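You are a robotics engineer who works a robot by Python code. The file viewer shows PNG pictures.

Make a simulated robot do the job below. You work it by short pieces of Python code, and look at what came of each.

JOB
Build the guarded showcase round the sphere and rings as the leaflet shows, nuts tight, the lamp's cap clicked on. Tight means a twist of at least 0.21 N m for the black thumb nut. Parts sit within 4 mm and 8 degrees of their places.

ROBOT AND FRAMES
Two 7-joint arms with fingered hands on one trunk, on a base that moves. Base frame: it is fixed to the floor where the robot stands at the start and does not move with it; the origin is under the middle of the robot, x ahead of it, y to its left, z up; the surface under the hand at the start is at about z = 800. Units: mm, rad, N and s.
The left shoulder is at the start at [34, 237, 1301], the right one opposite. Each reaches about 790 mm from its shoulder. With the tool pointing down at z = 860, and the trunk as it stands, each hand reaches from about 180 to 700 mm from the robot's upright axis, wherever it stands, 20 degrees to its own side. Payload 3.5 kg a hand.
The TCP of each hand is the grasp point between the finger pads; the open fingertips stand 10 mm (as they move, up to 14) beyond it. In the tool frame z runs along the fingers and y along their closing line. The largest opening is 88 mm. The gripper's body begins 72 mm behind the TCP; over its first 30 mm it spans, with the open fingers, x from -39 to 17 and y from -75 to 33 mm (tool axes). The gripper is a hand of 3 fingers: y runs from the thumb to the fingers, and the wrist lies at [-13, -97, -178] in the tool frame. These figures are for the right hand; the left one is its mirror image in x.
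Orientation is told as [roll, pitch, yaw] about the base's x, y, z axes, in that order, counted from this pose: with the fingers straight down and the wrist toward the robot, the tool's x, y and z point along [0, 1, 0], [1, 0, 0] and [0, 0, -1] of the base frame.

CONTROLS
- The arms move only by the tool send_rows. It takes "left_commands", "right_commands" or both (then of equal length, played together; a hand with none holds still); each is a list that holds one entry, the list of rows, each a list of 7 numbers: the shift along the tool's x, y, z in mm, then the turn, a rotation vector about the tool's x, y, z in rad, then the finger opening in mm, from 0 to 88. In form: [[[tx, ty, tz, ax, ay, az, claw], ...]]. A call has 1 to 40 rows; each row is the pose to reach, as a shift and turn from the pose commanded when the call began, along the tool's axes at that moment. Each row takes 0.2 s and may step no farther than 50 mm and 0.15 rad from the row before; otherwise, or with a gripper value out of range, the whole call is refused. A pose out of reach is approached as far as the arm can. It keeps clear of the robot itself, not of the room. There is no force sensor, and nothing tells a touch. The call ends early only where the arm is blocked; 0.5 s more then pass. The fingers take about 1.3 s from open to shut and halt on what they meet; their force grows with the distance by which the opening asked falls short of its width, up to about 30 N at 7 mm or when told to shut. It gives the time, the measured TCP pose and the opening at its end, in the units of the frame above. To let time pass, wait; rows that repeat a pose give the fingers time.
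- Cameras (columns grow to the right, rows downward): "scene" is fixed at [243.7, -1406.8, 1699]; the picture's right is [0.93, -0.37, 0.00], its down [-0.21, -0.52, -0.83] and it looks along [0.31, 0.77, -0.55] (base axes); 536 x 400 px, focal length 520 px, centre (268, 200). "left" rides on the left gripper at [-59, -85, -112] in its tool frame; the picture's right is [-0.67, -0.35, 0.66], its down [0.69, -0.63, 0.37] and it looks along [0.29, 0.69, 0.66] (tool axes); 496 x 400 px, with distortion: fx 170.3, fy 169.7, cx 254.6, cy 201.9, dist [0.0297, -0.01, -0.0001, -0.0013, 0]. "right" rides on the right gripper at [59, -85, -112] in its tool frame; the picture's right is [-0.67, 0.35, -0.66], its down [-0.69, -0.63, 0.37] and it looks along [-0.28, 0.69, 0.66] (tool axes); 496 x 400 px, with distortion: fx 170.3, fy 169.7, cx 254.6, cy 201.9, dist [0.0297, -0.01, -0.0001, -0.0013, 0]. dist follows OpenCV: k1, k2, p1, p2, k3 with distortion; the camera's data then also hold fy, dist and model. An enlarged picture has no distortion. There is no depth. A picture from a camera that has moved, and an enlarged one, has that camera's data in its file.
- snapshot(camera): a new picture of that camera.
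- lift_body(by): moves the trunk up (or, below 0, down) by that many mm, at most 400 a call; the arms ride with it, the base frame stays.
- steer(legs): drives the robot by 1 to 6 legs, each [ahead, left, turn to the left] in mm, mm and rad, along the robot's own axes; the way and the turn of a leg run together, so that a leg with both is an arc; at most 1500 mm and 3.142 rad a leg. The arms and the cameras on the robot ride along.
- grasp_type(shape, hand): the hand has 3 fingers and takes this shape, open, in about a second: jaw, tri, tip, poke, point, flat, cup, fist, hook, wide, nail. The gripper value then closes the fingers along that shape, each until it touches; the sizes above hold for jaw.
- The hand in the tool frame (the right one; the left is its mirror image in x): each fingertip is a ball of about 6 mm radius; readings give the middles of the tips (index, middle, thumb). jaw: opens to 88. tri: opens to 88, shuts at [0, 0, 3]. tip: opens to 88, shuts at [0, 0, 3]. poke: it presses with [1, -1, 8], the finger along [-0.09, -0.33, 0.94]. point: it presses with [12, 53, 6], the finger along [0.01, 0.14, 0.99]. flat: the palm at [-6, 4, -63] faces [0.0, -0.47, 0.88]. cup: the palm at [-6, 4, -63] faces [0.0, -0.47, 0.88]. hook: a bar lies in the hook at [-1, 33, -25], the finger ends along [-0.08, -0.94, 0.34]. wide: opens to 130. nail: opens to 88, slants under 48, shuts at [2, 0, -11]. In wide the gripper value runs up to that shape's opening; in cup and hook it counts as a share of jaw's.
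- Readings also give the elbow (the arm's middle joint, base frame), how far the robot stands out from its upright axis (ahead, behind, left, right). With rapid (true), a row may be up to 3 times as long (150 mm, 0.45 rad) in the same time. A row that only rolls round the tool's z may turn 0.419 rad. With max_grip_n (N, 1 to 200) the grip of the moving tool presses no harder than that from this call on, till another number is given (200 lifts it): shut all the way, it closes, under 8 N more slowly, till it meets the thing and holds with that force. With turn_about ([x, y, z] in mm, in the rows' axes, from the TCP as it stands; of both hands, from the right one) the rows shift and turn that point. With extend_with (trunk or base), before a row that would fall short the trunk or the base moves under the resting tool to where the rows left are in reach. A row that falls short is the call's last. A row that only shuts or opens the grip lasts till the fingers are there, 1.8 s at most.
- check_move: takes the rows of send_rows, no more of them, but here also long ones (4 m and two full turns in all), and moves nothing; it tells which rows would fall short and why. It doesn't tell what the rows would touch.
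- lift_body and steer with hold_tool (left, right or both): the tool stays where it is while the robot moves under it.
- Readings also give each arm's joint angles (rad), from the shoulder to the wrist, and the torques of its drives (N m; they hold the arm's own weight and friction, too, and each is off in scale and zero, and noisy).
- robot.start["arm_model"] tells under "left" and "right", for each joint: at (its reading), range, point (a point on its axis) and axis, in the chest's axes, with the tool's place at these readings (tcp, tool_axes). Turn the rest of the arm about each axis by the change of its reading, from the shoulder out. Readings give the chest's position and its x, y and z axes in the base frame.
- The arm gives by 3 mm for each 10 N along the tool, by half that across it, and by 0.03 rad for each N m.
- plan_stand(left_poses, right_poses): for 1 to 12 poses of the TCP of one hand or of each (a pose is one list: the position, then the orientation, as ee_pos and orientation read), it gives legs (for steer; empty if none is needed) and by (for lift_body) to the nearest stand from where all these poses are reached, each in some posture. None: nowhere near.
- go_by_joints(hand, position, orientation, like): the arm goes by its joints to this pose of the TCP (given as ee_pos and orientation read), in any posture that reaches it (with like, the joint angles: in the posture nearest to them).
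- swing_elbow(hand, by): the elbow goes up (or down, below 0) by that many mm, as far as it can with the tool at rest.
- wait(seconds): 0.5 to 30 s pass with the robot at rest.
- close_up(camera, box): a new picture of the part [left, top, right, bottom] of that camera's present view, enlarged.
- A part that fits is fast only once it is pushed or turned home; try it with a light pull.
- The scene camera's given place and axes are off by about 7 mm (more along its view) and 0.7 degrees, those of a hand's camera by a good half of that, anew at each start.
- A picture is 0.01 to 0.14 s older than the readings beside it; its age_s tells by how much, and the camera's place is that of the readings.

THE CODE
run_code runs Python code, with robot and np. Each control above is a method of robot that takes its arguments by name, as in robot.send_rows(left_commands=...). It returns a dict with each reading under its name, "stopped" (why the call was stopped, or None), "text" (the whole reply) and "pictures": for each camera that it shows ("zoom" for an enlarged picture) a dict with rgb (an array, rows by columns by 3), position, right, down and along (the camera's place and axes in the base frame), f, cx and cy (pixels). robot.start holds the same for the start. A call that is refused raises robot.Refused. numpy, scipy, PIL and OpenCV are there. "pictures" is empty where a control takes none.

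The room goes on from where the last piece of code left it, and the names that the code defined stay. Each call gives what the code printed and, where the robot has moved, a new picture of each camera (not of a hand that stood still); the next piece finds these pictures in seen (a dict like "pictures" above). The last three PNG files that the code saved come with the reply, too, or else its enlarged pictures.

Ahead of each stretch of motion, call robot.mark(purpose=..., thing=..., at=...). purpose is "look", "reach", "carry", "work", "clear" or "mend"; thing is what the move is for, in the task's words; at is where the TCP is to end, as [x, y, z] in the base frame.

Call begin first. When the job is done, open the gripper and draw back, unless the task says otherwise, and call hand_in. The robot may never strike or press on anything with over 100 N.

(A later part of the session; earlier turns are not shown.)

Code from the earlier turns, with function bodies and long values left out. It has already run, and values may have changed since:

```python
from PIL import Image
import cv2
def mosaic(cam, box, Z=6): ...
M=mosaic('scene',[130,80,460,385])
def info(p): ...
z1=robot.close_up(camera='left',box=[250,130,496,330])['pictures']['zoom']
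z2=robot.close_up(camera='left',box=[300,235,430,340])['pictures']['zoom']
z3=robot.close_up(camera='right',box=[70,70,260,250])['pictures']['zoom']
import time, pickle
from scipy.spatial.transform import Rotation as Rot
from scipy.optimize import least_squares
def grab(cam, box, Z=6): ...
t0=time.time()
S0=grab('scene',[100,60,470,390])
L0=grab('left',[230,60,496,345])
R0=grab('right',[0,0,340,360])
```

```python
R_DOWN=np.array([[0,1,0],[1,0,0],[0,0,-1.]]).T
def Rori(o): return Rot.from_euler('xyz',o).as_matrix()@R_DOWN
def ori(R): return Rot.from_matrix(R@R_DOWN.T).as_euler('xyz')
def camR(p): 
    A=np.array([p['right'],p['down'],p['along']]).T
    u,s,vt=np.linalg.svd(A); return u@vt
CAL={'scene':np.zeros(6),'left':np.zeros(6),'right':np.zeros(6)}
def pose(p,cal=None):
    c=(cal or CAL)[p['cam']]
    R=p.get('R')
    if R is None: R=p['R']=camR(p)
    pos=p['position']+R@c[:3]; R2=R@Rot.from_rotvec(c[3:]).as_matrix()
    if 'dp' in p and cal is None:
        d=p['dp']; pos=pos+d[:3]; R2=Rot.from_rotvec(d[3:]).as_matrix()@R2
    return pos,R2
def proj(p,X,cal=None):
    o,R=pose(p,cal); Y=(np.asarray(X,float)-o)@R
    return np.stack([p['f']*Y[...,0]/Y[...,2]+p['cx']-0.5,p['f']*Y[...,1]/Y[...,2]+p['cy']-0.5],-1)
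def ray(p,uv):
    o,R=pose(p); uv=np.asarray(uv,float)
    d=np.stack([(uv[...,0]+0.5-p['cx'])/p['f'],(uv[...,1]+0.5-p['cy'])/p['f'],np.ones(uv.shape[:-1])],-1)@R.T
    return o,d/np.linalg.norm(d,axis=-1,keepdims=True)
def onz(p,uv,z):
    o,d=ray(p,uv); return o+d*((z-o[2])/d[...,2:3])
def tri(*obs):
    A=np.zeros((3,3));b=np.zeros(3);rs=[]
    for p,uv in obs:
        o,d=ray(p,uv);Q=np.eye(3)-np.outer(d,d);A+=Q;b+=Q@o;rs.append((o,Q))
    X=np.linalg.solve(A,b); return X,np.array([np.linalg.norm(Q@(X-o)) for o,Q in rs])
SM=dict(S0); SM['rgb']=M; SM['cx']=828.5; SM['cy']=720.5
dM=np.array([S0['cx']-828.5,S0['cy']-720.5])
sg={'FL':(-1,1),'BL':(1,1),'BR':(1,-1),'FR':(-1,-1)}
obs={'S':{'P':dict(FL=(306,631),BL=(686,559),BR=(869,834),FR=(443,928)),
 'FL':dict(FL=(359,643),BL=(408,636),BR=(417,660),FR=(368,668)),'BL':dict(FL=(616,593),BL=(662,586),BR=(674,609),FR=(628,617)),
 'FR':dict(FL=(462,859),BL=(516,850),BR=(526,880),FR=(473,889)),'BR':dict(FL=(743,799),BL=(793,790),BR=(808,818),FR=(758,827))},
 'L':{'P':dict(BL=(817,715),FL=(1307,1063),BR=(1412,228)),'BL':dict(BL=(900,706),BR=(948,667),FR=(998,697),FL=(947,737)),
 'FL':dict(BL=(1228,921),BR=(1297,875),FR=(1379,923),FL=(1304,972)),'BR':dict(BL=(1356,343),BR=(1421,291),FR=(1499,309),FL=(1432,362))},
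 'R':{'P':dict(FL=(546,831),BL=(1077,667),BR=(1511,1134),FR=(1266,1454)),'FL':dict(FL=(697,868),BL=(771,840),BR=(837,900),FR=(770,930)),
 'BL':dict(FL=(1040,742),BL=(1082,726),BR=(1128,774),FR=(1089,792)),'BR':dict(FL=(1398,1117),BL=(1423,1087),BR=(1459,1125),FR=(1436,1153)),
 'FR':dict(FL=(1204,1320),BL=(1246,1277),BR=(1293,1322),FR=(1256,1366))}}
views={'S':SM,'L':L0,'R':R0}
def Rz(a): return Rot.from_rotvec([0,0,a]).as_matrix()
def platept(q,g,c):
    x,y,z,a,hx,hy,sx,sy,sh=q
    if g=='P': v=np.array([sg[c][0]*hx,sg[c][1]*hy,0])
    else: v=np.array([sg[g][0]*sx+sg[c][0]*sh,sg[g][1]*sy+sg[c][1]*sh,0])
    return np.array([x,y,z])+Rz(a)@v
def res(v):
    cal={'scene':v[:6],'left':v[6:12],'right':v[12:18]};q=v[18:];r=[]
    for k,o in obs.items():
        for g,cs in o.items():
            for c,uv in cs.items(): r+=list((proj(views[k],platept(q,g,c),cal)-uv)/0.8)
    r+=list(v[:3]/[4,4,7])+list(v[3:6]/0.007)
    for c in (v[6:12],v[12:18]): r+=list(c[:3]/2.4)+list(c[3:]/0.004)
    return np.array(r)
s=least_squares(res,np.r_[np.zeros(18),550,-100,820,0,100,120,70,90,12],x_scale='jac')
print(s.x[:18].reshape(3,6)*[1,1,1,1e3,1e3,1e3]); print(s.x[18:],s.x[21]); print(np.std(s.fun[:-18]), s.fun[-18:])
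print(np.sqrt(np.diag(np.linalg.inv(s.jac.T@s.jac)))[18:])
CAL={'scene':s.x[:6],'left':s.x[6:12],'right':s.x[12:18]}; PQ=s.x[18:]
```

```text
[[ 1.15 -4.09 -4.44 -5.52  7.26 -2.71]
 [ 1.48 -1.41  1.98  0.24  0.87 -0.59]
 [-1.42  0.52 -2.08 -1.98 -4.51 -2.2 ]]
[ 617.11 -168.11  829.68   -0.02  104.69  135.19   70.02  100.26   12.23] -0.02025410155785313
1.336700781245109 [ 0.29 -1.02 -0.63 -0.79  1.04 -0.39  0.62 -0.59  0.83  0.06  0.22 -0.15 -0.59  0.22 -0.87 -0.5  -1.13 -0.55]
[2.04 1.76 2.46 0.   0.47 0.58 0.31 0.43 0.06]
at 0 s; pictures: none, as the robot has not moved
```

```python
def T(name,*o):
    X,e=tri(*o); print(name,X,e); return X
T('plate FL bottom',(L0,(1303,1081)),(R0,(548,893)))
T('plate FR bottom',(SM,(447,979)),(R0,(1231,1473)))
T('nut1',(SM,(389,547)),(L0,(892,1085)),(R0,(490,544)))
T('nut2',(SM,(536,516)),(L0,(733,945)),(R0,(738,501)))
T('nut3',(SM,(842,511)),(L0,(605,679)),(R0,(1149,567)))
T('bigring',(SM,(796,579)),(L0,(773,637)),(R0,(1186,699)))
T('smallring',(L0,(591,553)),(R0,(1305,620)))
T('smallpeg',(SM,(544,659)),(L0,(1226,699)),(R0,(1063,903)))
T('bigpeg',(SM,(606,768)),(L0,(1529,481)),(R0,(1274,1113)))
T('hole',(SM,(574,727)),(L0,(1367,609)),(R0,(1162,1025)))
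T('cap',(SM,(574,1017)),(R0,(1427,1493)))
T('green',(SM,(1117,1498)),(R0,(1948,1731)))
T('yellow',(SM,(749,1621)),(R0,(1918,2035)))
T('lid BL',(SM,(937,1040)),(R0,(1629,1344)))
T('lid FR',(SM,(742,1528)),(R0,(1830,1931)))
T('post1 stud',(SM,(225,294)),(L0,(983,1195)))
T('post2 stud',(SM,(203,247)),(L0,(786,1317)))
T('post3 stud',(SM,(180,201)),(L0,(613,1423)))
T('post4 stud',(SM,(158,157)),(L0,(459,1521)))
T('rack top FR',(SM,(219,574)),(L0,(1168,1281)),(R0,(97,597)))
T('rack top BR',(SM,(309,561)),(L0,(1031,1155)),(R0,(346,566)))
T('blue1 top R',(SM,(498,285)),(L0,(549,941)))
T('blue1 top L',(SM,(438,197)),(L0,(328,1119)))
T('blue1 bot R',(SM,(503,482)),(L0,(653,1026)),(R0,(594,383)))
T('blue2 top R',(SM,(584,270)),(L0,(480,863)))
T('blue2 top L',(SM,(520,184)),(L0,(281,1034)))
T('blue2 bot R',(SM,(586,467)),(L0,(588,953)),(R0,(727,380)))
T('orange top R',(SM,(685,275)),(L0,(469,751)),(R0,(982,122)))
T('orange top L',(SM,(586,153)),(L0,(200,996)))
T('orange bot R',(SM,(684,477)),(L0,(576,853)),(R0,(899,442)))
T('white top R',(SM,(769,264)),(L0,(415,695)),(R0,(1081,143)))
T('white top L',(SM,(665,142)),(L0,(167,930)))
for n,uv,z in [('red',(1567,1303),826),('nut4',(1654,1222),812),('sphere base',(1749,1332),800),('lidpole base',(848,1260),806),('leaf R',(1447,1192),800),('leaf L',(848,742),800),('leafback',(1741,1024),800),('table FR',(622,1828),800),('table BL',(1020,171),800)]:
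    print(n,onz(SM,uv,z))
T('leaf topL',(SM,(1094,196)),(R0,(0,0)))
```

```text
plate FL bottom [514.84 -31.12 800.89] [0.15 0.15]
plate FR bottom [ 510.1  -301.31  800.01] [0.17 0.17]
nut1 [584.41  63.81 812.5 ] [0.11 0.16 0.25]
nut2 [670.71  66.31 812.83] [0.21 0.2  0.33]
nut3 [833.85   7.73 813.01] [0.29 0.22 0.21]
bigring [779.78 -57.17 816.82] [0.12 0.09 0.18]
smallring [906.29 -42.64 816.14] [0.42 0.42]
smallpeg [ 618.22 -116.23  839.05] [0.31 0.3  0.43]
bigpeg [ 616.   -220.57  839.19] [0.18 0.26 0.33]
hole [ 616.79 -168.17  829.87] [0.01 0.28 0.28]
cap [ 549.58 -367.3   815.04] [1.22 1.22]
green [ 647.71 -712.79  820.85] [0.28 0.28]
yellow [ 500.94 -715.23  820.49] [0.46 0.46]
lid BL [ 699.96 -429.75  804.55] [0.34 0.34]
lid FR [ 519.12 -661.6   805.29] [0.23 0.23]
post1 stud [511.74  74.47 975.99] [0.2 0.2]
post2 stud [513.39 134.97 975.69] [0.13 0.13]
post3 stud [514.41 194.65 976.94] [0.16 0.16]
post4 stud [515.   254.49 978.33] [0.06 0.06]
rack top FR [486.98  50.61 826.16] [1.74 0.94 2.22]
rack top BR [536.76  49.65 824.84] [2.53 0.86 3.06]
blue1 top R [670.62 118.21 932.62] [0.38 0.38]
blue1 top L [672.82 242.69 932.87] [0.33 0.33]
blue1 bot R [666.97 119.2  807.28] [0.39 0.65 0.28]
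blue2 top R [720.71 117.93 932.95] [0.55 0.55]
blue2 top L [722.54 241.58 933.32] [0.1 0.1]
blue2 bot R [717.3  118.41 807.15] [0.34 0.43 0.1 ]
orange top R [769.76  87.21 934.22] [1.23 0.63 0.69]
orange top L [773.19 270.41 933.17] [0.11 0.11]
orange bot R [766.52  86.84 807.18] [0.38 0.64 0.45]
white top R [819.85  86.46 933.05] [0.76 0.58 0.23]
white top L [823.49 269.78 932.57] [0.06 0.06]
red [ 855.83 -692.31  826.  ]
nut4 [ 925.32 -654.17  812.  ]
sphere base [ 932.99 -712.24  800.  ]
lidpole base [ 609.32 -545.7   806.  ]
leaf R [ 863.38 -595.97  800.  ]
leaf L [ 755.76 -190.43  800.  ]
leafback [1046.58 -548.94  800.  ]
table FR [ 436.   -765.22  800.  ]
table BL [1137.85  420.35  800.  ]
leaf topL [ 698.33  -55.02 1013.12] [228.01 228.01]
at 0 s; pictures: none, as the robot has not moved
```

```python
def ortho(p,c,half,z=None,s=10,grid=5,yaw=0):
    # top view: up = +x, left = +y
    c=np.array(c,float); 
    if z is not None: c=np.array([c[0],c[1],z])
    n=int(2*half*s); a=(np.arange(n)+0.5)/s-half
    V,U=np.meshgrid(a,a,indexing='ij')
    X=c+np.stack([-V,-U,0*U],-1)@Rz(yaw).T
    uv=proj(p,X).astype(np.float32)
    im=cv2.remap(p['rgb'],uv[...,0],uv[...,1],cv2.INTER_CUBIC).copy()
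    if grid:
        ov=im.copy()
        for g in np.arange(-np.floor(half/grid)*grid,half,grid):
            k=int(round((g+half)*s-0.5)); col=(255,0,0) if abs(g)<1e-6 else (0,200,255)
            cv2.line(ov,(k,0),(k,n),col,1);cv2.line(ov,(0,k),(n,k),col,1)
        im=cv2.addWeighted(im,0.65,ov,0.35,0)
    return im
def save(n,*ims,cols=None):
    ims=list(ims); cols=cols or len(ims)
    h=max(i.shape[0] for i in ims);w=max(i.shape[1] for i in ims)
    rows=[]
    for k in range(0,len(ims),cols):
        rr=[np.pad(i,((0,h-i.shape[0]+2),(0,w-i.shape[1]+2),(0,0))) for i in ims[k:k+cols]]
        while len(rr)<cols: rr.append(np.zeros_like(rr[0]))
        rows.append(np.hstack(rr))
    Image.fromarray(np.vstack(rows)).save(n)
def crop(p,X,half=100,s=4,grid=20):
    X=np.asarray(X,float)
    uv=proj(p,X) if len(X)==3 else X
    x0,y0=int(uv[0]-half),int(uv[1]-half)
    A=np.array([[s,0,-s*x0],[0,s,-s*y0]],float)
    im=cv2.warpAffine(p['rgb'],A,(int(2*half*s),int(2*half*s)),flags=cv2.INTER_CUBIC)
    if grid:
        for g in range((x0//grid+1)*grid,x0+2*half,grid):
            k=int((g-x0)*s);cv2.line(im,(k,0),(k,8),(255,0,0),1);cv2.putText(im,str(g),(k-12,20),0,0.35,(255,0,0),1)
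        for g in range((y0//grid+1)*grid,y0+2*half,grid):
            k=int((g-y0)*s);cv2.line(im,(0,k),(8,k),(255,0,0),1);cv2.putText(im,str(g),(10,k+4),0,0.35,(255,0,0),1)
    return im
save('a.png',crop(SM,(200,250),120,4),crop(L0,(1010,1220),120,4))
def PL(x,y,z=0): return np.array(PQ[:3])+Rz(PQ[3])@np.array([x,y,z])
save('b.png',ortho(L0,(511.7,74.5,956),20,s=15),ortho(L0,PL(-70,100),20,s=15,yaw=PQ[3]),ortho(R0,PL(-70,-100),20,s=15,yaw=PQ[3]))
```

```text
at 0 s; pictures: a.png, b.png
```

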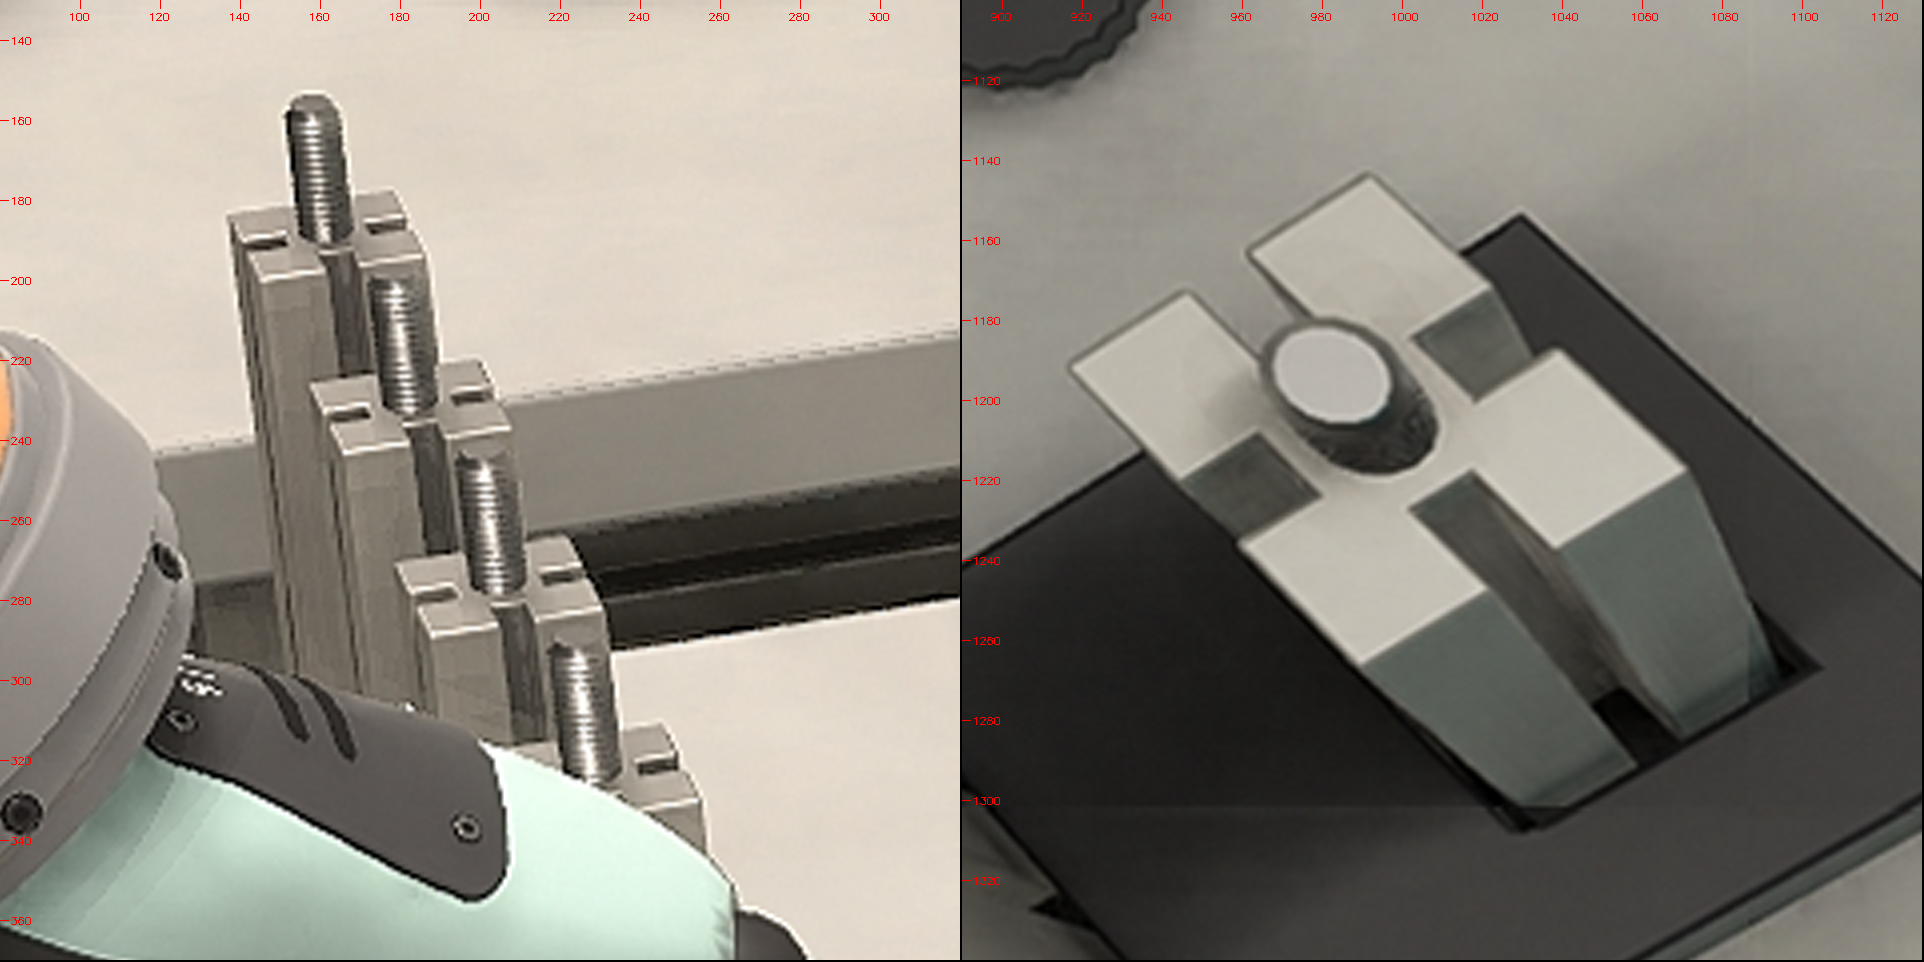

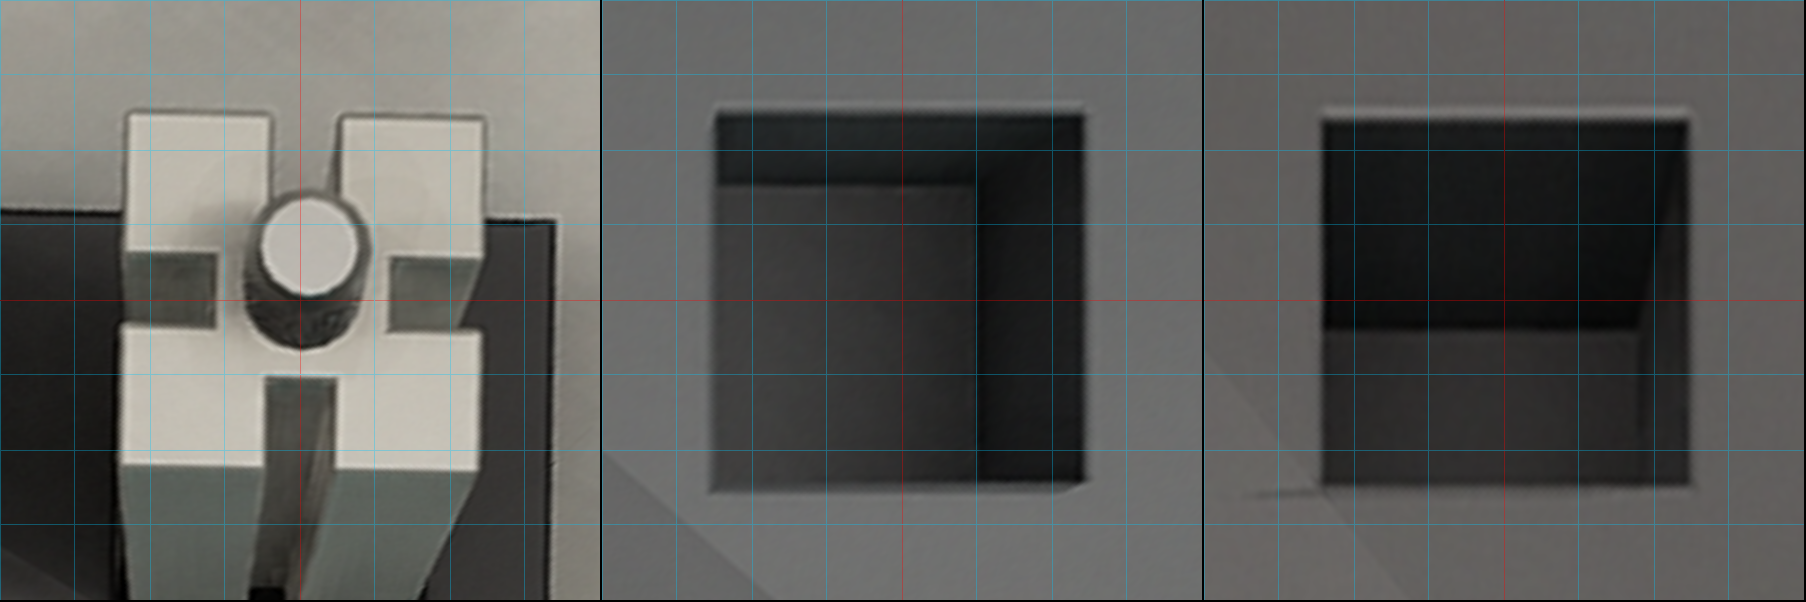

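```python
def PS(L=None,R=None):
    kw={}
    if L: kw['left_poses']=[list(map(float,p)) for p in L]
    if R: kw['right_poses']=[list(map(float,p)) for p in R]
    try:
        r=robot.plan_stand(**kw); print(r['text'].replace('\n',' | ')); return r
    except robot.Refused as e: print('refused',e)
PS(L=[[906,-43,808,0,0,-0.3]])
PS(L=[[780,-57,808,0,0,-0.3]])
PS(R=[[933,-712,860,0,0,-0.3]])
PS(R=[[933,-712,860,0,0,-0.3],[617,-168,880,0,0,0.5]])
PS(L=[[906,-43,808,0,0,-0.3],[780,-57,808,0,0,-0.3],[618,-116,838,0,0,-0.3],[616,-220,838,0,0,-0.3]])
PS(L=[[512,75,940,0,0,0],[515,255,940,0,0,0],[515,255,1000,0,0,0],[685,-270,1100,0,0,0],[685,-270,940,0,0,0],[545,-267,940,0,0,0],[821,178,920,0,0,0],[821,178,1100,0,0,0],[615,-268,1100,0,0,-1.57],[615,-68,1100,0,0,-1.57],[615,-268,940,0,0,-1.57],[906,-43,808,0,0,-0.3]])
z=robot.close_up(camera='scene',box=[0,150,268,400])['pictures']['zoom']; z['cam']='scene'; zb=z
print(onz(SM,((126-130)*6,(388-80)*6),150))
```

```text
legs: [[300.0, -75.0, 0.0]] | by: -200.0
legs: [[150.0, -150.0, 0.0]] | by: -200.0
legs: [[300.0, -225.0, 0.0]] | by: -300.0
legs: [[300.0, -300.0, 0.0], [0.0, 0.0, 0.262]] | by: -200.0
legs: [[300.0, -75.0, 0.0]] | by: -200.0
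legs: [[150.0, -75.0, 0.0], [0.0, 0.0, -1.571]] | by: 0.0
[ 222.47 -177.05  150.  ]
at 0 s; pictures: scene, 112_zoom.png
```

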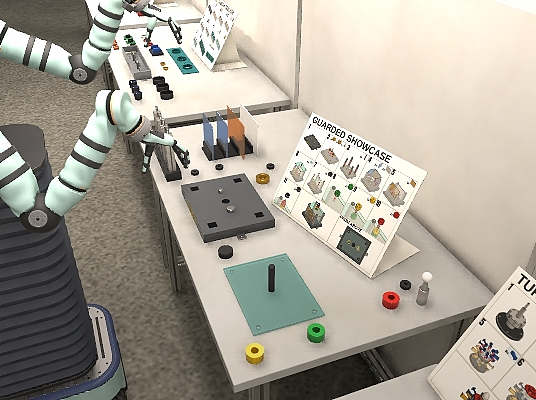

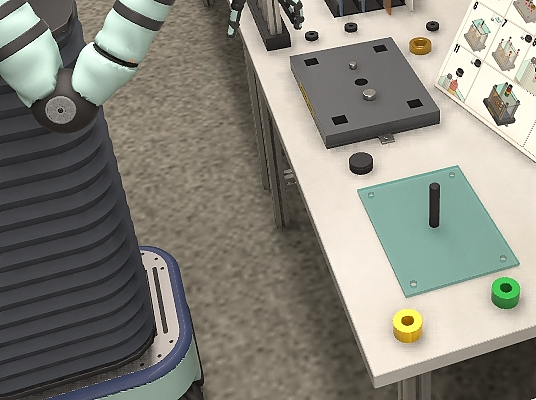

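```python
AM=robot.start['arm_model']
def rod(a,t):
    K=np.array([[0,-a[2],a[1]],[a[2],0,-a[0]],[-a[1],a[0],0]]);return np.eye(3)+np.sin(t)*K+(1-np.cos(t))*K@K
def fk(h,q,full=False):
    m=AM[h];R=np.eye(3);t=np.zeros(3);pts=[];axs=[]
    for i in range(7):
        a=np.array(m['axis'][i]);a=a/np.linalg.norm(a);p=np.array(m['point'][i])
        pts.append(R@p+t);axs.append(R@a)
        Ri=rod(a,q[i]-m['at'][i]); t=R@(p-Ri@p)+t; R=R@Ri
    P=R@np.array(m['tcp'])+t; Rt=R@np.array(m['tool_axes']).T
    return (P,Rt,np.array(pts),np.array(axs)) if full else (P,Rt)
def ik(h,P,R,q0,marg=0.05,it=60):
    q=np.array(q0,float);rg=np.array(AM[h]['range']);lo=rg[:,0]+marg;hi=rg[:,1]-marg;mid=(lo+hi)/2
    for k in range(it):
        p,Rt,pts,axs=fk(h,q,True)
        e=np.r_[(P-p)/200,Rot.from_matrix(R@Rt.T).as_rotvec()]
        if np.linalg.norm(e)<1e-3: return q,True
        J=np.vstack([np.cross(axs,p-pts).T/200,axs.T])
        w=np.ones(7)
        for _ in range(2):
            Jw=J*w; dq=w*(Jw.T@np.linalg.solve(Jw@Jw.T+0.003*np.eye(6),e))
            w[((q<=lo+1e-6)&(dq<0))|((q>=hi-1e-6)&(dq>0))]=0
        dq*=min(1,0.3/np.abs(dq).max()); q=np.clip(q+dq,lo,hi)
    return q,False
for h in AM:
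    P,Rt,pts,axs=fk(h,AM[h]['at'],True); print(h,pts, np.linalg.norm(pts[3]-pts[1]),np.linalg.norm(pts[5]-pts[3]), (pts[5]-P)@Rt,(pts[6]-P)@Rt, axs[6]@Rt)
def chest(x,y,by,hd=0): return np.array([x,y,0])+Rz(hd)@np.array([-20,0,1290.6+by]), Rz(hd)@np.array(robot.start['chest axes']).T
def yawrange(h,P,st,pitch=0):
    c,Rc=chest(*st); out=[]
    for yaw in np.arange(-2.4,2.41,0.2):
        R=Rori([0,pitch,yaw]); ok=False
        for q0 in (AM[h]['at'],AM['right']['at'],[0.6,0.8,0.1,1.2,1.0,-2.2,1.0]):
            q,ok=ik(h,Rc.T@(np.array(P)-c),Rc.T@R,q0)
            if ok: break
        out.append('#' if ok else '.')
    return ''.join(out[:12])+'|'+out[12]+'|'+''.join(out[13:])
for st in [(220,-150,-150),(220,-150,-250),(150,-150,-150)]:
    print(st)
    for h,n,P in [('left','smallring',(906,-43,808)),('left','bigring',(780,-57,808)),('left','peg',(617,-168,838)),('left','post4',(515,255,940)),('left','post1',(512,75,940)),('left','white',(821,178,920)),('left','whiteup',(821,178,1100)),('left','BRup',(685,-270,1100)),('left','Rblue',(615,-268,1100)),('left','Lblue',(615,-68,1100)),('left','nutFL',(549,-67,970)),('left','nutBL',(689,-69,970)),('right','nutFR',(545,-267,970)),('right','nutBR',(685,-270,970)),('right','lid',(609,-545,870)),('right','green',(648,-713,810)),('right','sphere',(933,-712,850))]:
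        print(f'{h:6}{n:10}',yawrange(h,P,st))
```

```text
left [[  37.1  173.9    1. ]
 [  54.3  238.3   10.6]
 [ 130.   228.   -37.6]
 [ 321.5  199.7 -125.9]
 [ 383.5  183.8  -54.4]
 [ 459.7  158.2  122.6]
 [ 493.9  158.2   79.5]] 302.5195035034931 287.35646851950276 [  12.75  -96.93 -177.82] [  12.76  -63.83 -133.87] [ 0.  -0.6 -0.8]
right [[  37.1 -172.2    1.3]
 [  43.1 -239.3    2.2]
 [  70.4 -268.8  -78.7]
 [ 161.5 -338.  -258.1]
 [ 239.  -329.6 -202.1]
 [ 355.  -295.1  -50. ]
 [ 389.2 -295.1  -93.1]] 302.51667722623165 287.38174959450714 [ -12.7   -96.87 -177.78] [ -12.67  -63.76 -133.84] [-0.   0.6  0.8]
(220, -150, -150)
left  smallring  ............|#|............
left  bigring    ...#########|#|#######.....
left  peg        ############|#|####........
left  post4      .###########|#|#.....######
left  post1      #######.....|.|............
left  white      ......######|#|#########...
left  whiteup    ......######|#|#########...
left  BRup       .###########|#|#...........
left  Rblue      ############|#|###.........
left  Lblue      ..##########|#|###.........
left  nutFL      #########...|.|###.........
left  nutBL      ############|#|###.........
right nutFR      .........#..|.|....########
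right nutBR      ........####|#|############
right lid        ############|#|############
right green      ############|#|######......
right sphere     ............|.|............
(220, -150, -250)
left  smallring  .........###|#|##..........
left  bigring    ..##########|#|#########...
left  peg        ############|#|#...........
left  post4      ############|#|############
left  post1      ..#####.....|.|............
left  white      ......######|#|#########...
left  whiteup    ........####|#|#######.....
left  BRup       ...#########|#|##..........
left  Rblue      ############|#|###.........
left  Lblue      ...#########|#|#####.......
left  nutFL      .###########|#|###.........
left  nutBL      .###########|#|##..........
right nutFR      ........###.|.|...########.
right nutBR      ..........##|#|##########..
right lid        ############|#|#########...
right green      ############|#|#######.....
right sphere     ............|.|............
(150, -150, -150)
left  smallring  ............|.|............
left  bigring    .......#####|#|####........
left  peg        ############|#|#####.......
left  post4      ...#########|#|############
left  post1      ###########.|.|..##........
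left  white      .........###|#|######......
left  whiteup    ..........##|#|#####.......
left  BRup       ....########|#|###.........
left  Rblue      .###########|#|#...........
left  Lblue      ..##########|#|##..........
left  nutFL      ############|#|##..........
left  nutBL      .###########|#|######......
right nutFR      ..........##|#|############
right nutBR      ......######|#|############
right lid        ############|#|###########.
right green      .###########|#|###.........
right sphere     ............|.|............
at 0 s; pictures: none, as the robot has not moved
```

```python
z=robot.close_up(camera='scene',box=[0,90,268,400])['pictures']['zoom']; z['cam']='scene'; zb=z
Image.fromarray(cv2.resize(z['rgb'],None,fx=3,fy=3,interpolation=cv2.INTER_CUBIC)).save('a.png')
def ony(p,uv,y):
    o,d=ray(p,uv); return o+d*((y-o[1])/d[1])
B=dict(robot.start['pictures']['scene']);B['cam']='scene'
for uv in [(45,130),(52,170),(62,240),(75,290),(86,330)]:
    print(uv,ony(B,uv,130),ony(B,uv,0))
print(onz(SM,(622,1828),800),onz(SM,(60,380),800),onz(L0,(670,1697),800),onz(L0,(1590,1222),800))
print(onz(SM,(275,1272),0),onz(SM,(228,1132),0))
r=robot.check_move(left_commands=[[[0,100,100,0,0,0,60],[0,300,300,0,0,0,60]]]); print(r)
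```

```text
(45, 130) [ 161.38  130.   1008.42] [ 168.38    0.   1067.27]
(52, 170) [152.08 130.   872.66] [159.86   0.   942.97]
(62, 240) [126.65 130.   603.37] [136.59   0.   696.44]
(75, 290) [124.51 130.   373.22] [134.63   0.   485.74]
(86, 330) [124.64 130.   162.63] [134.74   0.   292.94]
[ 436.   -765.22  800.  ] [454.72 352.55 800.  ] [455.97 292.93 800.  ] [449.84 -45.01 800.  ]
[520.53 379.52   0.  ] [523.78 552.21   0.  ]
{'stopped': None, 'text': 'left hand would fall short: row 2 (row 2: the arm is stretched; short by 178.0 mm and 0.0 rad; no clear posture reaches the last pose from here; it does with the base 100.0 mm ahead and 0.0 to the left and the trunk moved by -300.0; with extend_with the robot looks for a place from which the rows are in reach)\nleft fingertips at the last pose, as now bent (base frame): [[889.0, 140.0, 922.0], [890.0, 154.0, 921.0], [790.0, 145.0, 923.0]]', 'left hand would fall short': 'row 2 (row 2: the arm is stretched; short by 178.0 mm and 0.0 rad; no clear posture reaches the last pose from here; it does with the base 100.0 mm ahead and 0.0 to the left and the trunk moved by -300.0; with extend_with the robot looks for a place from which the rows are in reach)', 'left fingertips at the last pose, as now bent (base frame)': [[889.0, 140.0, 922.0], [890.0, 154.0, 921.0], [790.0, 145.0, 923.0]], 'pictures': {}}
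at 0 s; pictures: scene, a.png
```

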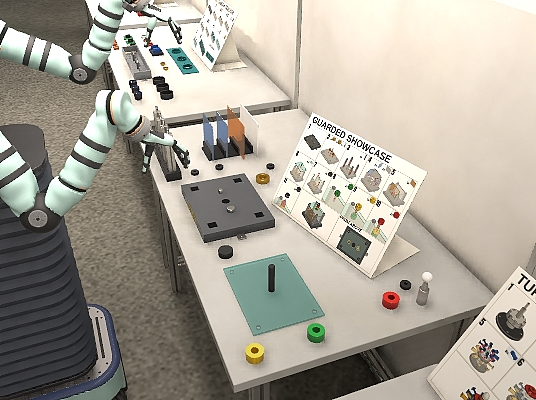

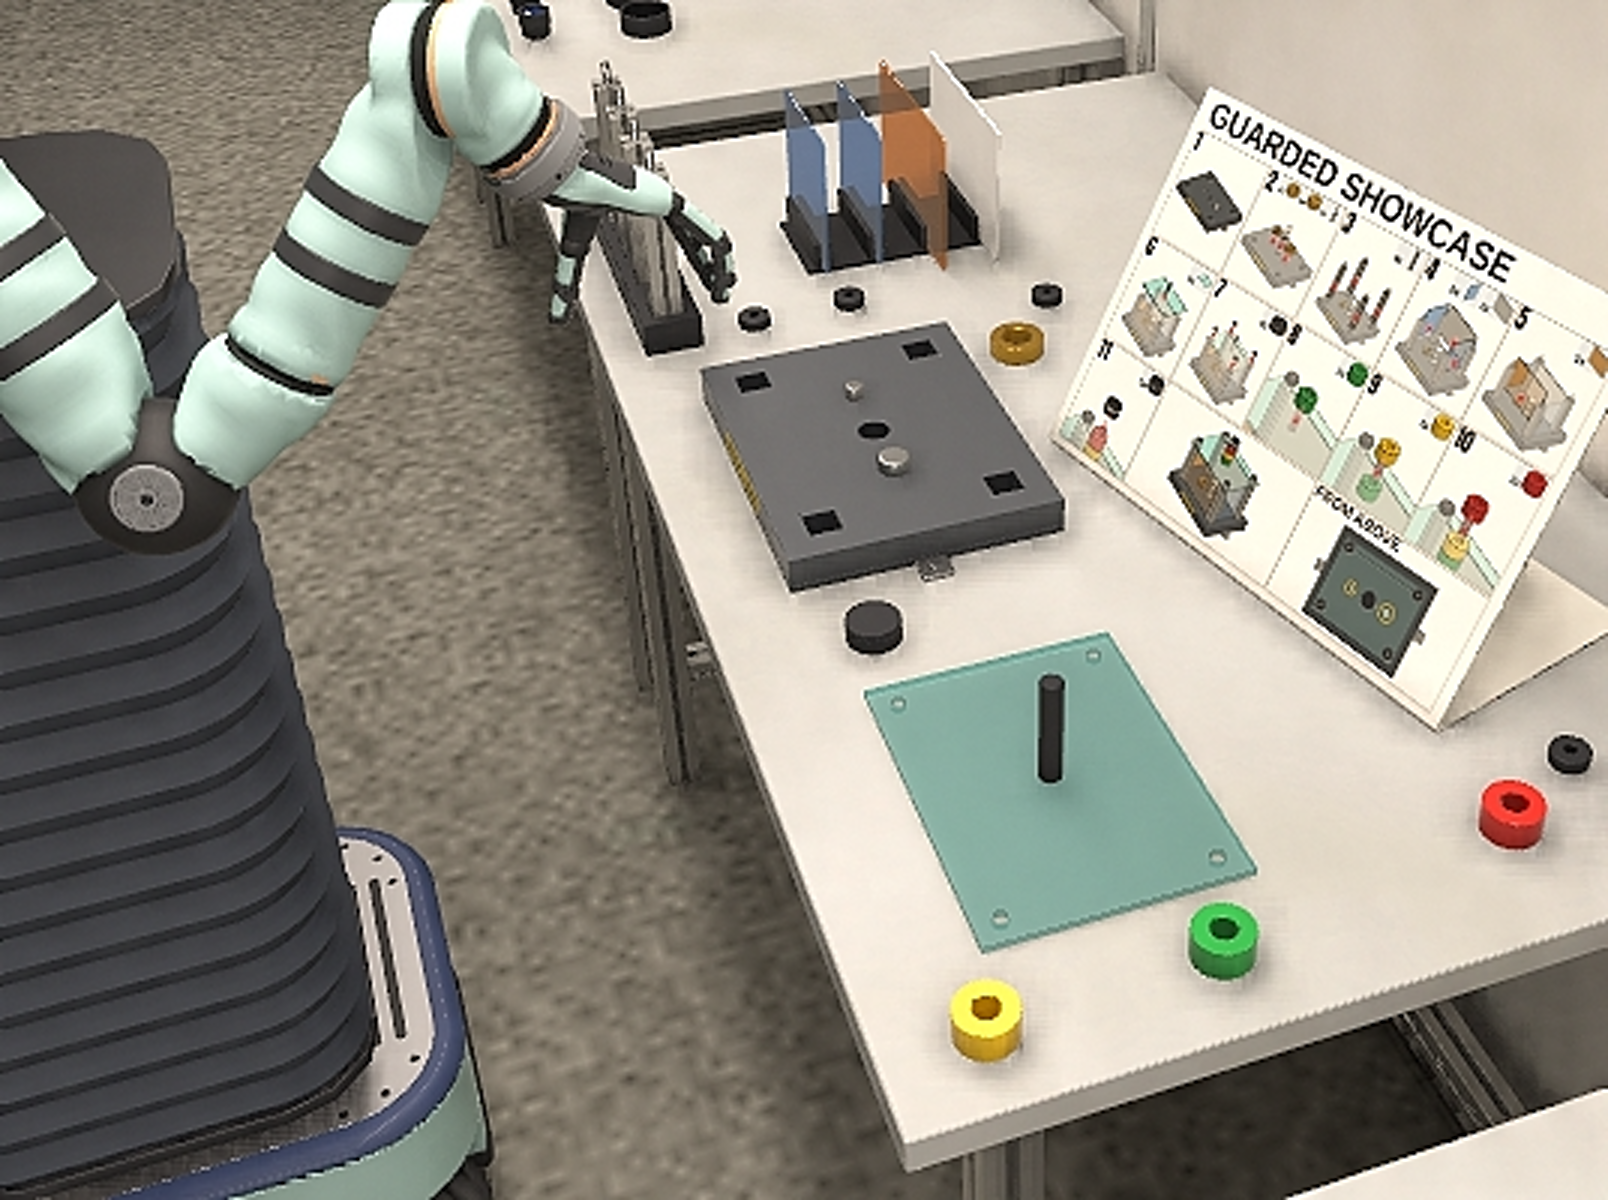

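```python
from scipy.ndimage import map_coordinates, gaussian_filter1d
def seg(a,b,n=12,m=0.12):
    a=np.array(a,float);b=np.array(b,float);t=np.linspace(m,1-m,n)[:,None]
    d=(b-a)/np.linalg.norm(b-a); return a+(b-a)*t,np.tile(d,(n,1))
def circ(c,r,R=np.eye(3),n=36,a0=0,a1=2*np.pi):
    a=a0+(np.arange(n)+0.5)/n*(a1-a0)
    return np.array(c)+r*np.stack([np.cos(a),np.sin(a),0*a],1)@R.T, np.stack([-np.sin(a),np.cos(a),0*a],1)@R.T
def cat(L): return np.vstack([l[0] for l in L]),np.vstack([l[1] for l in L])
def fimg(p):
    if 'F' not in p: p['F']=p['rgb'].astype(np.float32)
    return p['F']
def findedges(p,X,D,rng,thr=2.0,cal=None):
    uv=proj(p,X,cal);t=proj(p,X+0.2*D,cal)-uv;t/=np.linalg.norm(t,axis=1,keepdims=True)+1e-9;n=np.stack([-t[:,1],t[:,0]],1)
    s=np.arange(-rng-3,rng+3.01,0.5);w=np.array([-1.5,-0.5,0.5,1.5])
    G=uv[:,None,None,:]+n[:,None,None,:]*s[None,:,None,None]+t[:,None,None,:]*w[None,None,:,None]
    F=fimg(p);h,wd=F.shape[:2]
    Gm=G.reshape(len(X),-1,2).astype(np.float32)
    I=cv2.remap(F,Gm[...,0],Gm[...,1],cv2.INTER_LINEAR).reshape(len(X),len(s),4,3).mean(2)
    g=np.linalg.norm(gaussian_filter1d(I,1.4,axis=1,order=1),axis=2)*2/np.sqrt(3)
    gw=g*np.exp(-0.5*(s/(1.2*rng))**2); gw[:,np.abs(s)>rng]=0
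    k=gw.argmax(1);i=np.arange(len(X));k=np.clip(k,1,len(s)-2)
    a,b,c=g[i,k-1],g[i,k],g[i,k+1];ok=(b>thr)&(b>=a)&(b>=c)&(I.max(2).min(1)>0.5)
    ok&=(uv[:,0]>8)&(uv[:,0]<wd-8)&(uv[:,1]>8)&(uv[:,1]<h-8)
    off=s[k]+0.5*np.clip(0.5*(a-c)/(a-2*b+c-1e-9),-1,1)
    return uv+n*off[:,None],n,ok
def efit(model,x0,vs,rngs=(8,4,2.5),prior=None,thr=2.0,fs=0.5,verbose=True,free=None):
    # model(x,view)->(X,D); prior: sigmas about x0
    x0=np.array(x0,float);x=x0.copy()
    sig=np.array(prior if prior is not None else np.full(len(x),50.),float)
    fr=sig>0
    for rng in rngs:
        ob=[findedges(p,*model(x,p),rng,thr) for p in vs]
        def f(y):
            xx=x.copy();xx[fr]=x0[fr]+y*sig[fr]
            r=[((proj(p,model(xx,p)[0])-o)*n).sum(1)[ok] for p,(o,n,ok) in zip(vs,ob)]
            return np.r_[np.concatenate(r),y*0.5]
        s=least_squares(f,(x[fr]-x0[fr])/sig[fr],loss='cauchy',f_scale=max(fs,rng/5),x_scale='jac')
        x[fr]=x0[fr]+s.x*sig[fr]
    r=s.fun[:-fr.sum()]
    if verbose: print('fit',np.array2string(x,precision=4),'inl',[(int(ok.sum()),len(ok)) for _,_,ok in ob],'in1px %.2f med %.2f'%((np.abs(r)<1).mean(),np.median(np.abs(r))))
    return x
def over(p,X,c=None,half=None,size=600,col=(255,0,0)):
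    uv=proj(p,X)
    if c is None: cc=(uv.min(0)+uv.max(0))/2
    else: cc=proj(p,c)
    if half is None: half=(uv.max(0)-uv.min(0)).max()/2*1.25+8
    s=size/(2*half);x0,y0=cc-half
    im=cv2.warpAffine(p['rgb'],np.array([[s,0,-s*x0],[0,s,-s*y0]]),(size,size),flags=cv2.INTER_CUBIC)
    for u,v in uv: cv2.circle(im,(int(round((u-x0)*s*16)),int(round((v-y0)*s*16))),20,col,-1,cv2.LINE_AA,4)
    return im
def platem(q,p=None,socks=('FL','BL','BR','FR'),outer=True,hole=True):
    L=[];cs=['FL','BL','BR','FR']
    for g in (['P'] if outer else [])+list(socks):
        for i in range(4): L.append(seg(platept(q[:9],g,cs[i]),platept(q[:9],g,cs[(i+1)%4]),*((30,0.03) if g=='P' else (8,0.15))))
    if hole: L.append(circ(q[:3],q[9],n=24))
    return cat(L)
PQ=np.r_[PQ[:9],12.3]
for p in (S0,L0,R0):
    efit(platem,PQ,[p],prior=[5,5,0,.02,2,2,2,2,1,1],rngs=(4,2.5,2))
save('a.png',*[over(p,platem(PQ)[0],size=900) for p in (S0,R0)])
```

```text
fit [ 616.9498 -168.7114  829.6779   -0.0194  105.2795  135.5094   70.1073  100.1864   12.191    12.2527] inl [(251, 272)] in1px 1.00 med 0.14
fit [ 617.3895 -168.2422  829.6779   -0.0199  105.3182  134.9053   70.111   100.2557   12.3058   12.3958] inl [(179, 272)] in1px 0.97 med 0.10
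fit [ 617.0519 -167.9342  829.6779   -0.0206  105.0045  135.35     70.1464  100.269    12.2474   12.3127] inl [(251, 272)] in1px 0.99 med 0.09
at 0 s; pictures: a.png
```

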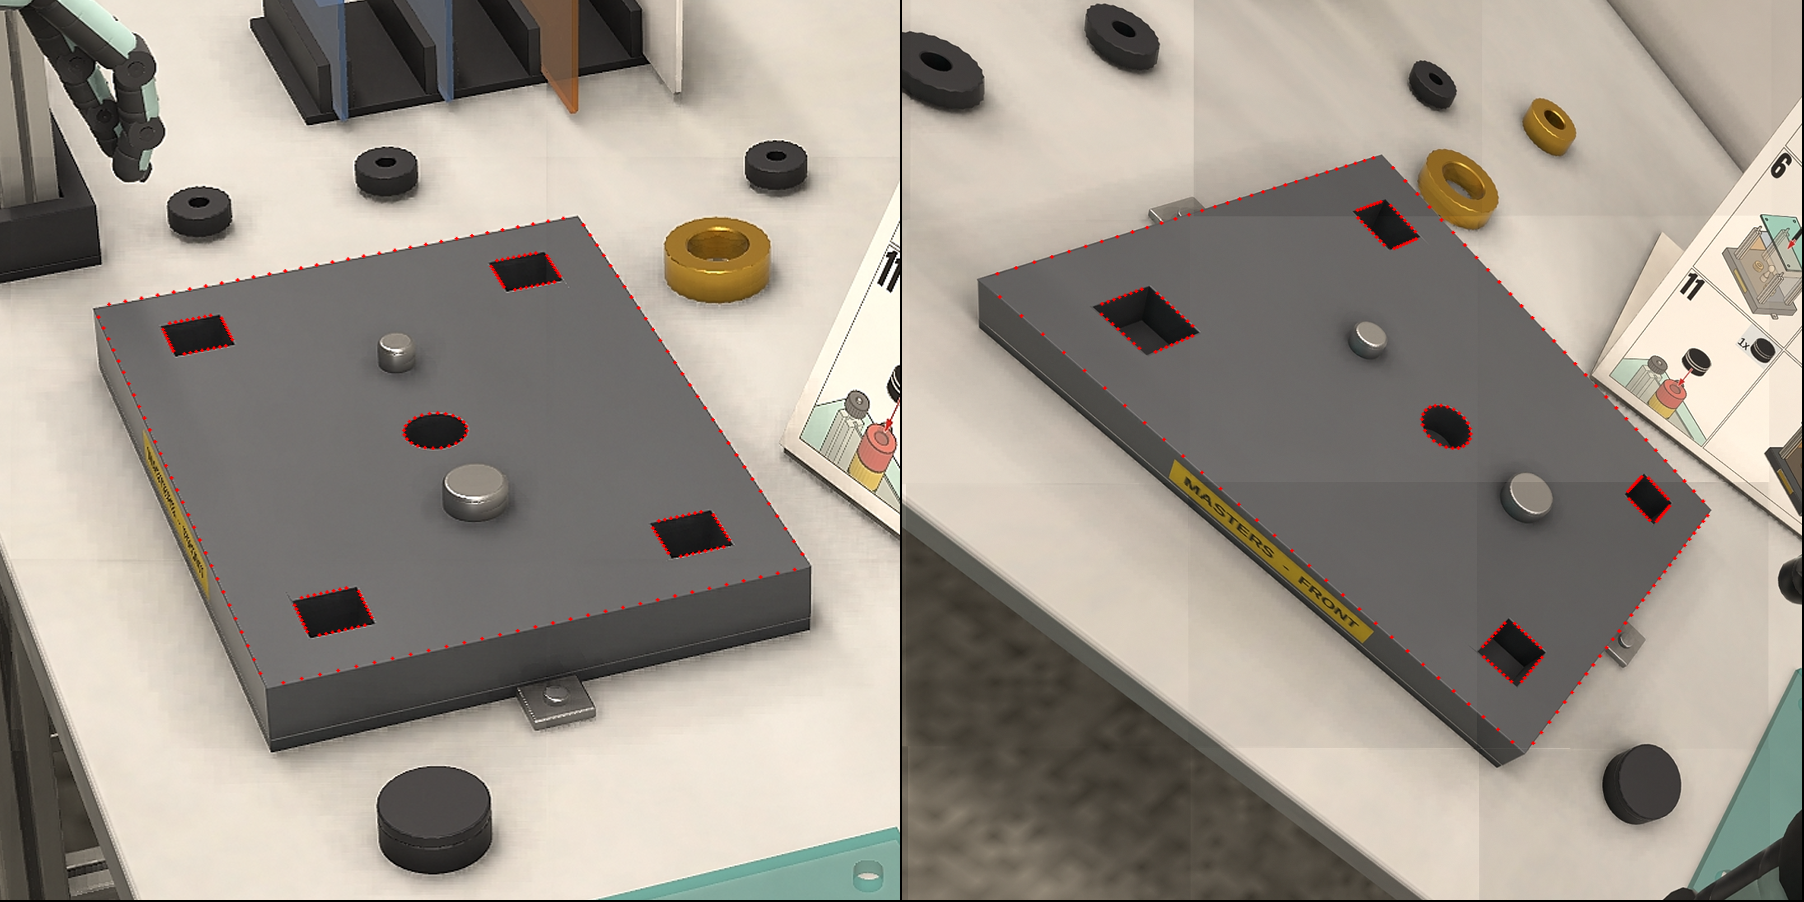

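```python
def tilt(a,b): return Rot.from_rotvec([a,b,0]).as_matrix()
def cyl(c,ro,ri,h,p,R=np.eye(3),bottom=True,sides=True,top=True,n=36):
    # c = top centre
    c=np.array(c,float);o,_=pose(p);v=R.T@(o-c);az=np.arctan2(v[1],v[0]);d=np.arccos(min(0.99,ro/np.hypot(v[0],v[1])));L=[]
    if top: L.append(circ(c,ro,R,n))
    if ri: L.append(circ(c,ri,R,n*2//3))
    if bottom: L.append(circ(c-R[:,2]*h,ro,R,n//2,az-d*0.9,az+d*0.9))
    if sides:
        for s_ in (-1,1):
            e=c+R@(ro*np.array([np.cos(az+s_*d),np.sin(az+s_*d),0]));L.append(seg(e,e-R[:,2]*h,max(3,min(14,int(n/9*abs(h)/12))),0.2))
    return cat(L)
ringm=lambda x,p: cyl(x[:3],x[3],x[4],x[5],p)
capm=lambda x,p: cyl(x[:3],x[3],0,x[5],p)
G={}
ims=[]
for n,x0,vs,m in [('big',[779.8,-57.2,816.5,22,12.5,16],(S0,L0,R0),ringm),('small',[906.3,-42.6,816.2,16,7,16],(L0,R0),ringm),
  ('nut1',[584.4,63.8,812.5,13,4.2,12],(S0,L0,R0),ringm),('nut2',[670.7,66.3,812.5,13,4.2,12],(S0,L0,R0),ringm),('nut3',[833.8,7.7,812.5,13,4.2,12],(S0,L0,R0),ringm),
  ('green',[647.7,-712.8,821,18,8,21],(S0,R0),ringm),('yellow',[501,-715.2,821,18,8,21],(S0,R0),ringm),('cap',[549.6,-367.3,816,18,0,16],(S0,R0),capm),
  ('pegS',[618.2,-116.2,839,7,0,9.5],(S0,L0,R0),capm),('pegB',[616,-220.5,839,12,0,9.5],(S0,L0,R0),capm)]:
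    print(n,end=' ');G[n]=efit(m,x0,vs,prior=[3,3,3,3,3,3],rngs=(6,3,2))
    ims+=[over(p,m(G[n],p)[0],size=300) for p in vs[:1]+vs[-1:]]
save('a.png',*ims,cols=6)
save('b.png',crop(SM,(1700,1260),130,4),crop(SM,(850,1190),130,4))
```

```text
big fit [780.173  -57.1721 815.4012  22.7063  13.1735  15.2756] inl [(80, 88), (72, 88), (74, 88)] in1px 0.88 med 0.36
small Traceback (most recent call last):
  File "code14", line 21, in <module>
    print(n,end=' ');G[n]=efit(m,x0,vs,prior=[3,3,3,3,3,3],rngs=(6,3,2))
                          ~~~~^^^^^^^^^^^^^^^^^^^^^^^^^^^^^^^^^^^^^^^^^^
  File "code13", line 38, in efit
    s=least_squares(f,(x[fr]-x0[fr])/sig[fr],loss='cauchy',f_scale=max(fs,rng/5),x_scale='jac')
  File "code13", line 36, in f
    r=[((proj(p,model(xx,p)[0])-o)*n).sum(1)[ok] for p,(o,n,ok) in zip(vs,ob)]
         ~~~~~~~~~~~~~~~~~~~~~~^~
ValueError: operands could not be broadcast together with shapes (90,2) (88,2)
at 0 s; pictures: none, as the robot has not moved
```

```python
def cyl(c,ro,ri,h,p,R=np.eye(3),bottom=True,sides=5,top=True,n=36):
    c=np.array(c,float);o,_=pose(p);v=R.T@(o-c);az=np.arctan2(v[1],v[0]);d=np.arccos(min(0.99,ro/np.hypot(v[0],v[1])));L=[]
    if top: L.append(circ(c,ro,R,n))
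    if ri: L.append(circ(c,ri,R,n*2//3))
    if bottom: L.append(circ(c-R[:,2]*h,ro,R,n//2,az-d*0.9,az+d*0.9))
    if sides:
        for s_ in (-1,1):
            e=c+R@(ro*np.array([np.cos(az+s_*d),np.sin(az+s_*d),0]));L.append(seg(e,e-R[:,2]*h,sides,0.2))
    return cat(L)
ims=[]
for n,x0,vs,m in [('big',[779.8,-57.2,816.5,22,12.5,16],(S0,L0,R0),ringm),('small',[906.3,-42.6,816.2,16,7,16],(L0,R0),ringm),
  ('nut1',[584.4,63.8,812.5,13,4.2,12],(S0,L0,R0),ringm),('nut2',[670.7,66.3,812.5,13,4.2,12],(S0,L0,R0),ringm),('nut3',[833.8,7.7,812.5,13,4.2,12],(S0,L0,R0),ringm),
  ('green',[647.7,-712.8,821,18,8,21],(S0,R0),ringm),('yellow',[501,-715.2,821,18,8,21],(S0,R0),ringm),('cap',[549.6,-367.3,816,18,0,16],(S0,R0),capm),
  ('pegS',[618.2,-116.2,839,7,0,9.5],(S0,L0,R0),capm),('pegB',[616,-220.5,839,12,0,9.5],(S0,L0,R0),capm)]:
    print(n,end=' ');G[n]=efit(m,x0,vs,prior=[3,3,3,3,3,3],rngs=(6,3,2))
    ims+=[over(p,m(G[n],p)[0],size=300) for p in vs[:1]+vs[-1:]]
save('a.png',*ims,cols=6)
save('b.png',crop(SM,(1700,1260),130,4),crop(SM,(850,1190),130,4))
```

```text
big fit [780.173  -57.1721 815.4012  22.7063  13.1735  15.2756] inl [(80, 88), (72, 88), (74, 88)] in1px 0.88 med 0.36
small fit [906.4701 -42.372  815.3378  17.7777   7.9996  14.8355] inl [(75, 88), (79, 88)] in1px 0.99 med 0.20
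nut1 fit [584.4621  63.7692 812.3526  13.6784   4.42    11.4123] inl [(67, 88), (65, 88), (60, 88)] in1px 0.82 med 0.49
nut2 fit [670.7888  66.683  812.4502  13.7377   4.3421  11.4834] inl [(65, 88), (63, 88), (69, 88)] in1px 0.88 med 0.42
nut3 fit [834.0664   7.836  812.6194  13.7586   4.2879  11.8756] inl [(74, 88), (67, 88), (80, 88)] in1px 0.95 med 0.21
green fit [ 648.0625 -712.9076  820.2583   19.5857    8.452    21.119 ] inl [(79, 88), (68, 88)] in1px 0.99 med 0.23
yellow fit [ 500.9907 -715.4076  820.1222   19.6674    8.4647   20.983 ] inl [(66, 88), (61, 88)] in1px 0.93 med 0.42
cap fit [ 549.9057 -368.4171  815.6299   19.911     0.       16.1364] inl [(56, 64), (53, 64)] in1px 0.94 med 0.16
pegS fit [ 618.0646 -115.9942  839.7472    6.5261    0.       11.4007] inl [(56, 64), (46, 64), (48, 64)] in1px 0.85 med 0.42
pegB fit [ 615.9827 -220.3026  839.5937   11.5083    0.       11.3853] inl [(50, 64), (41, 64), (50, 64)] in1px 0.84 med 0.38
at 0 s; pictures: a.png
```

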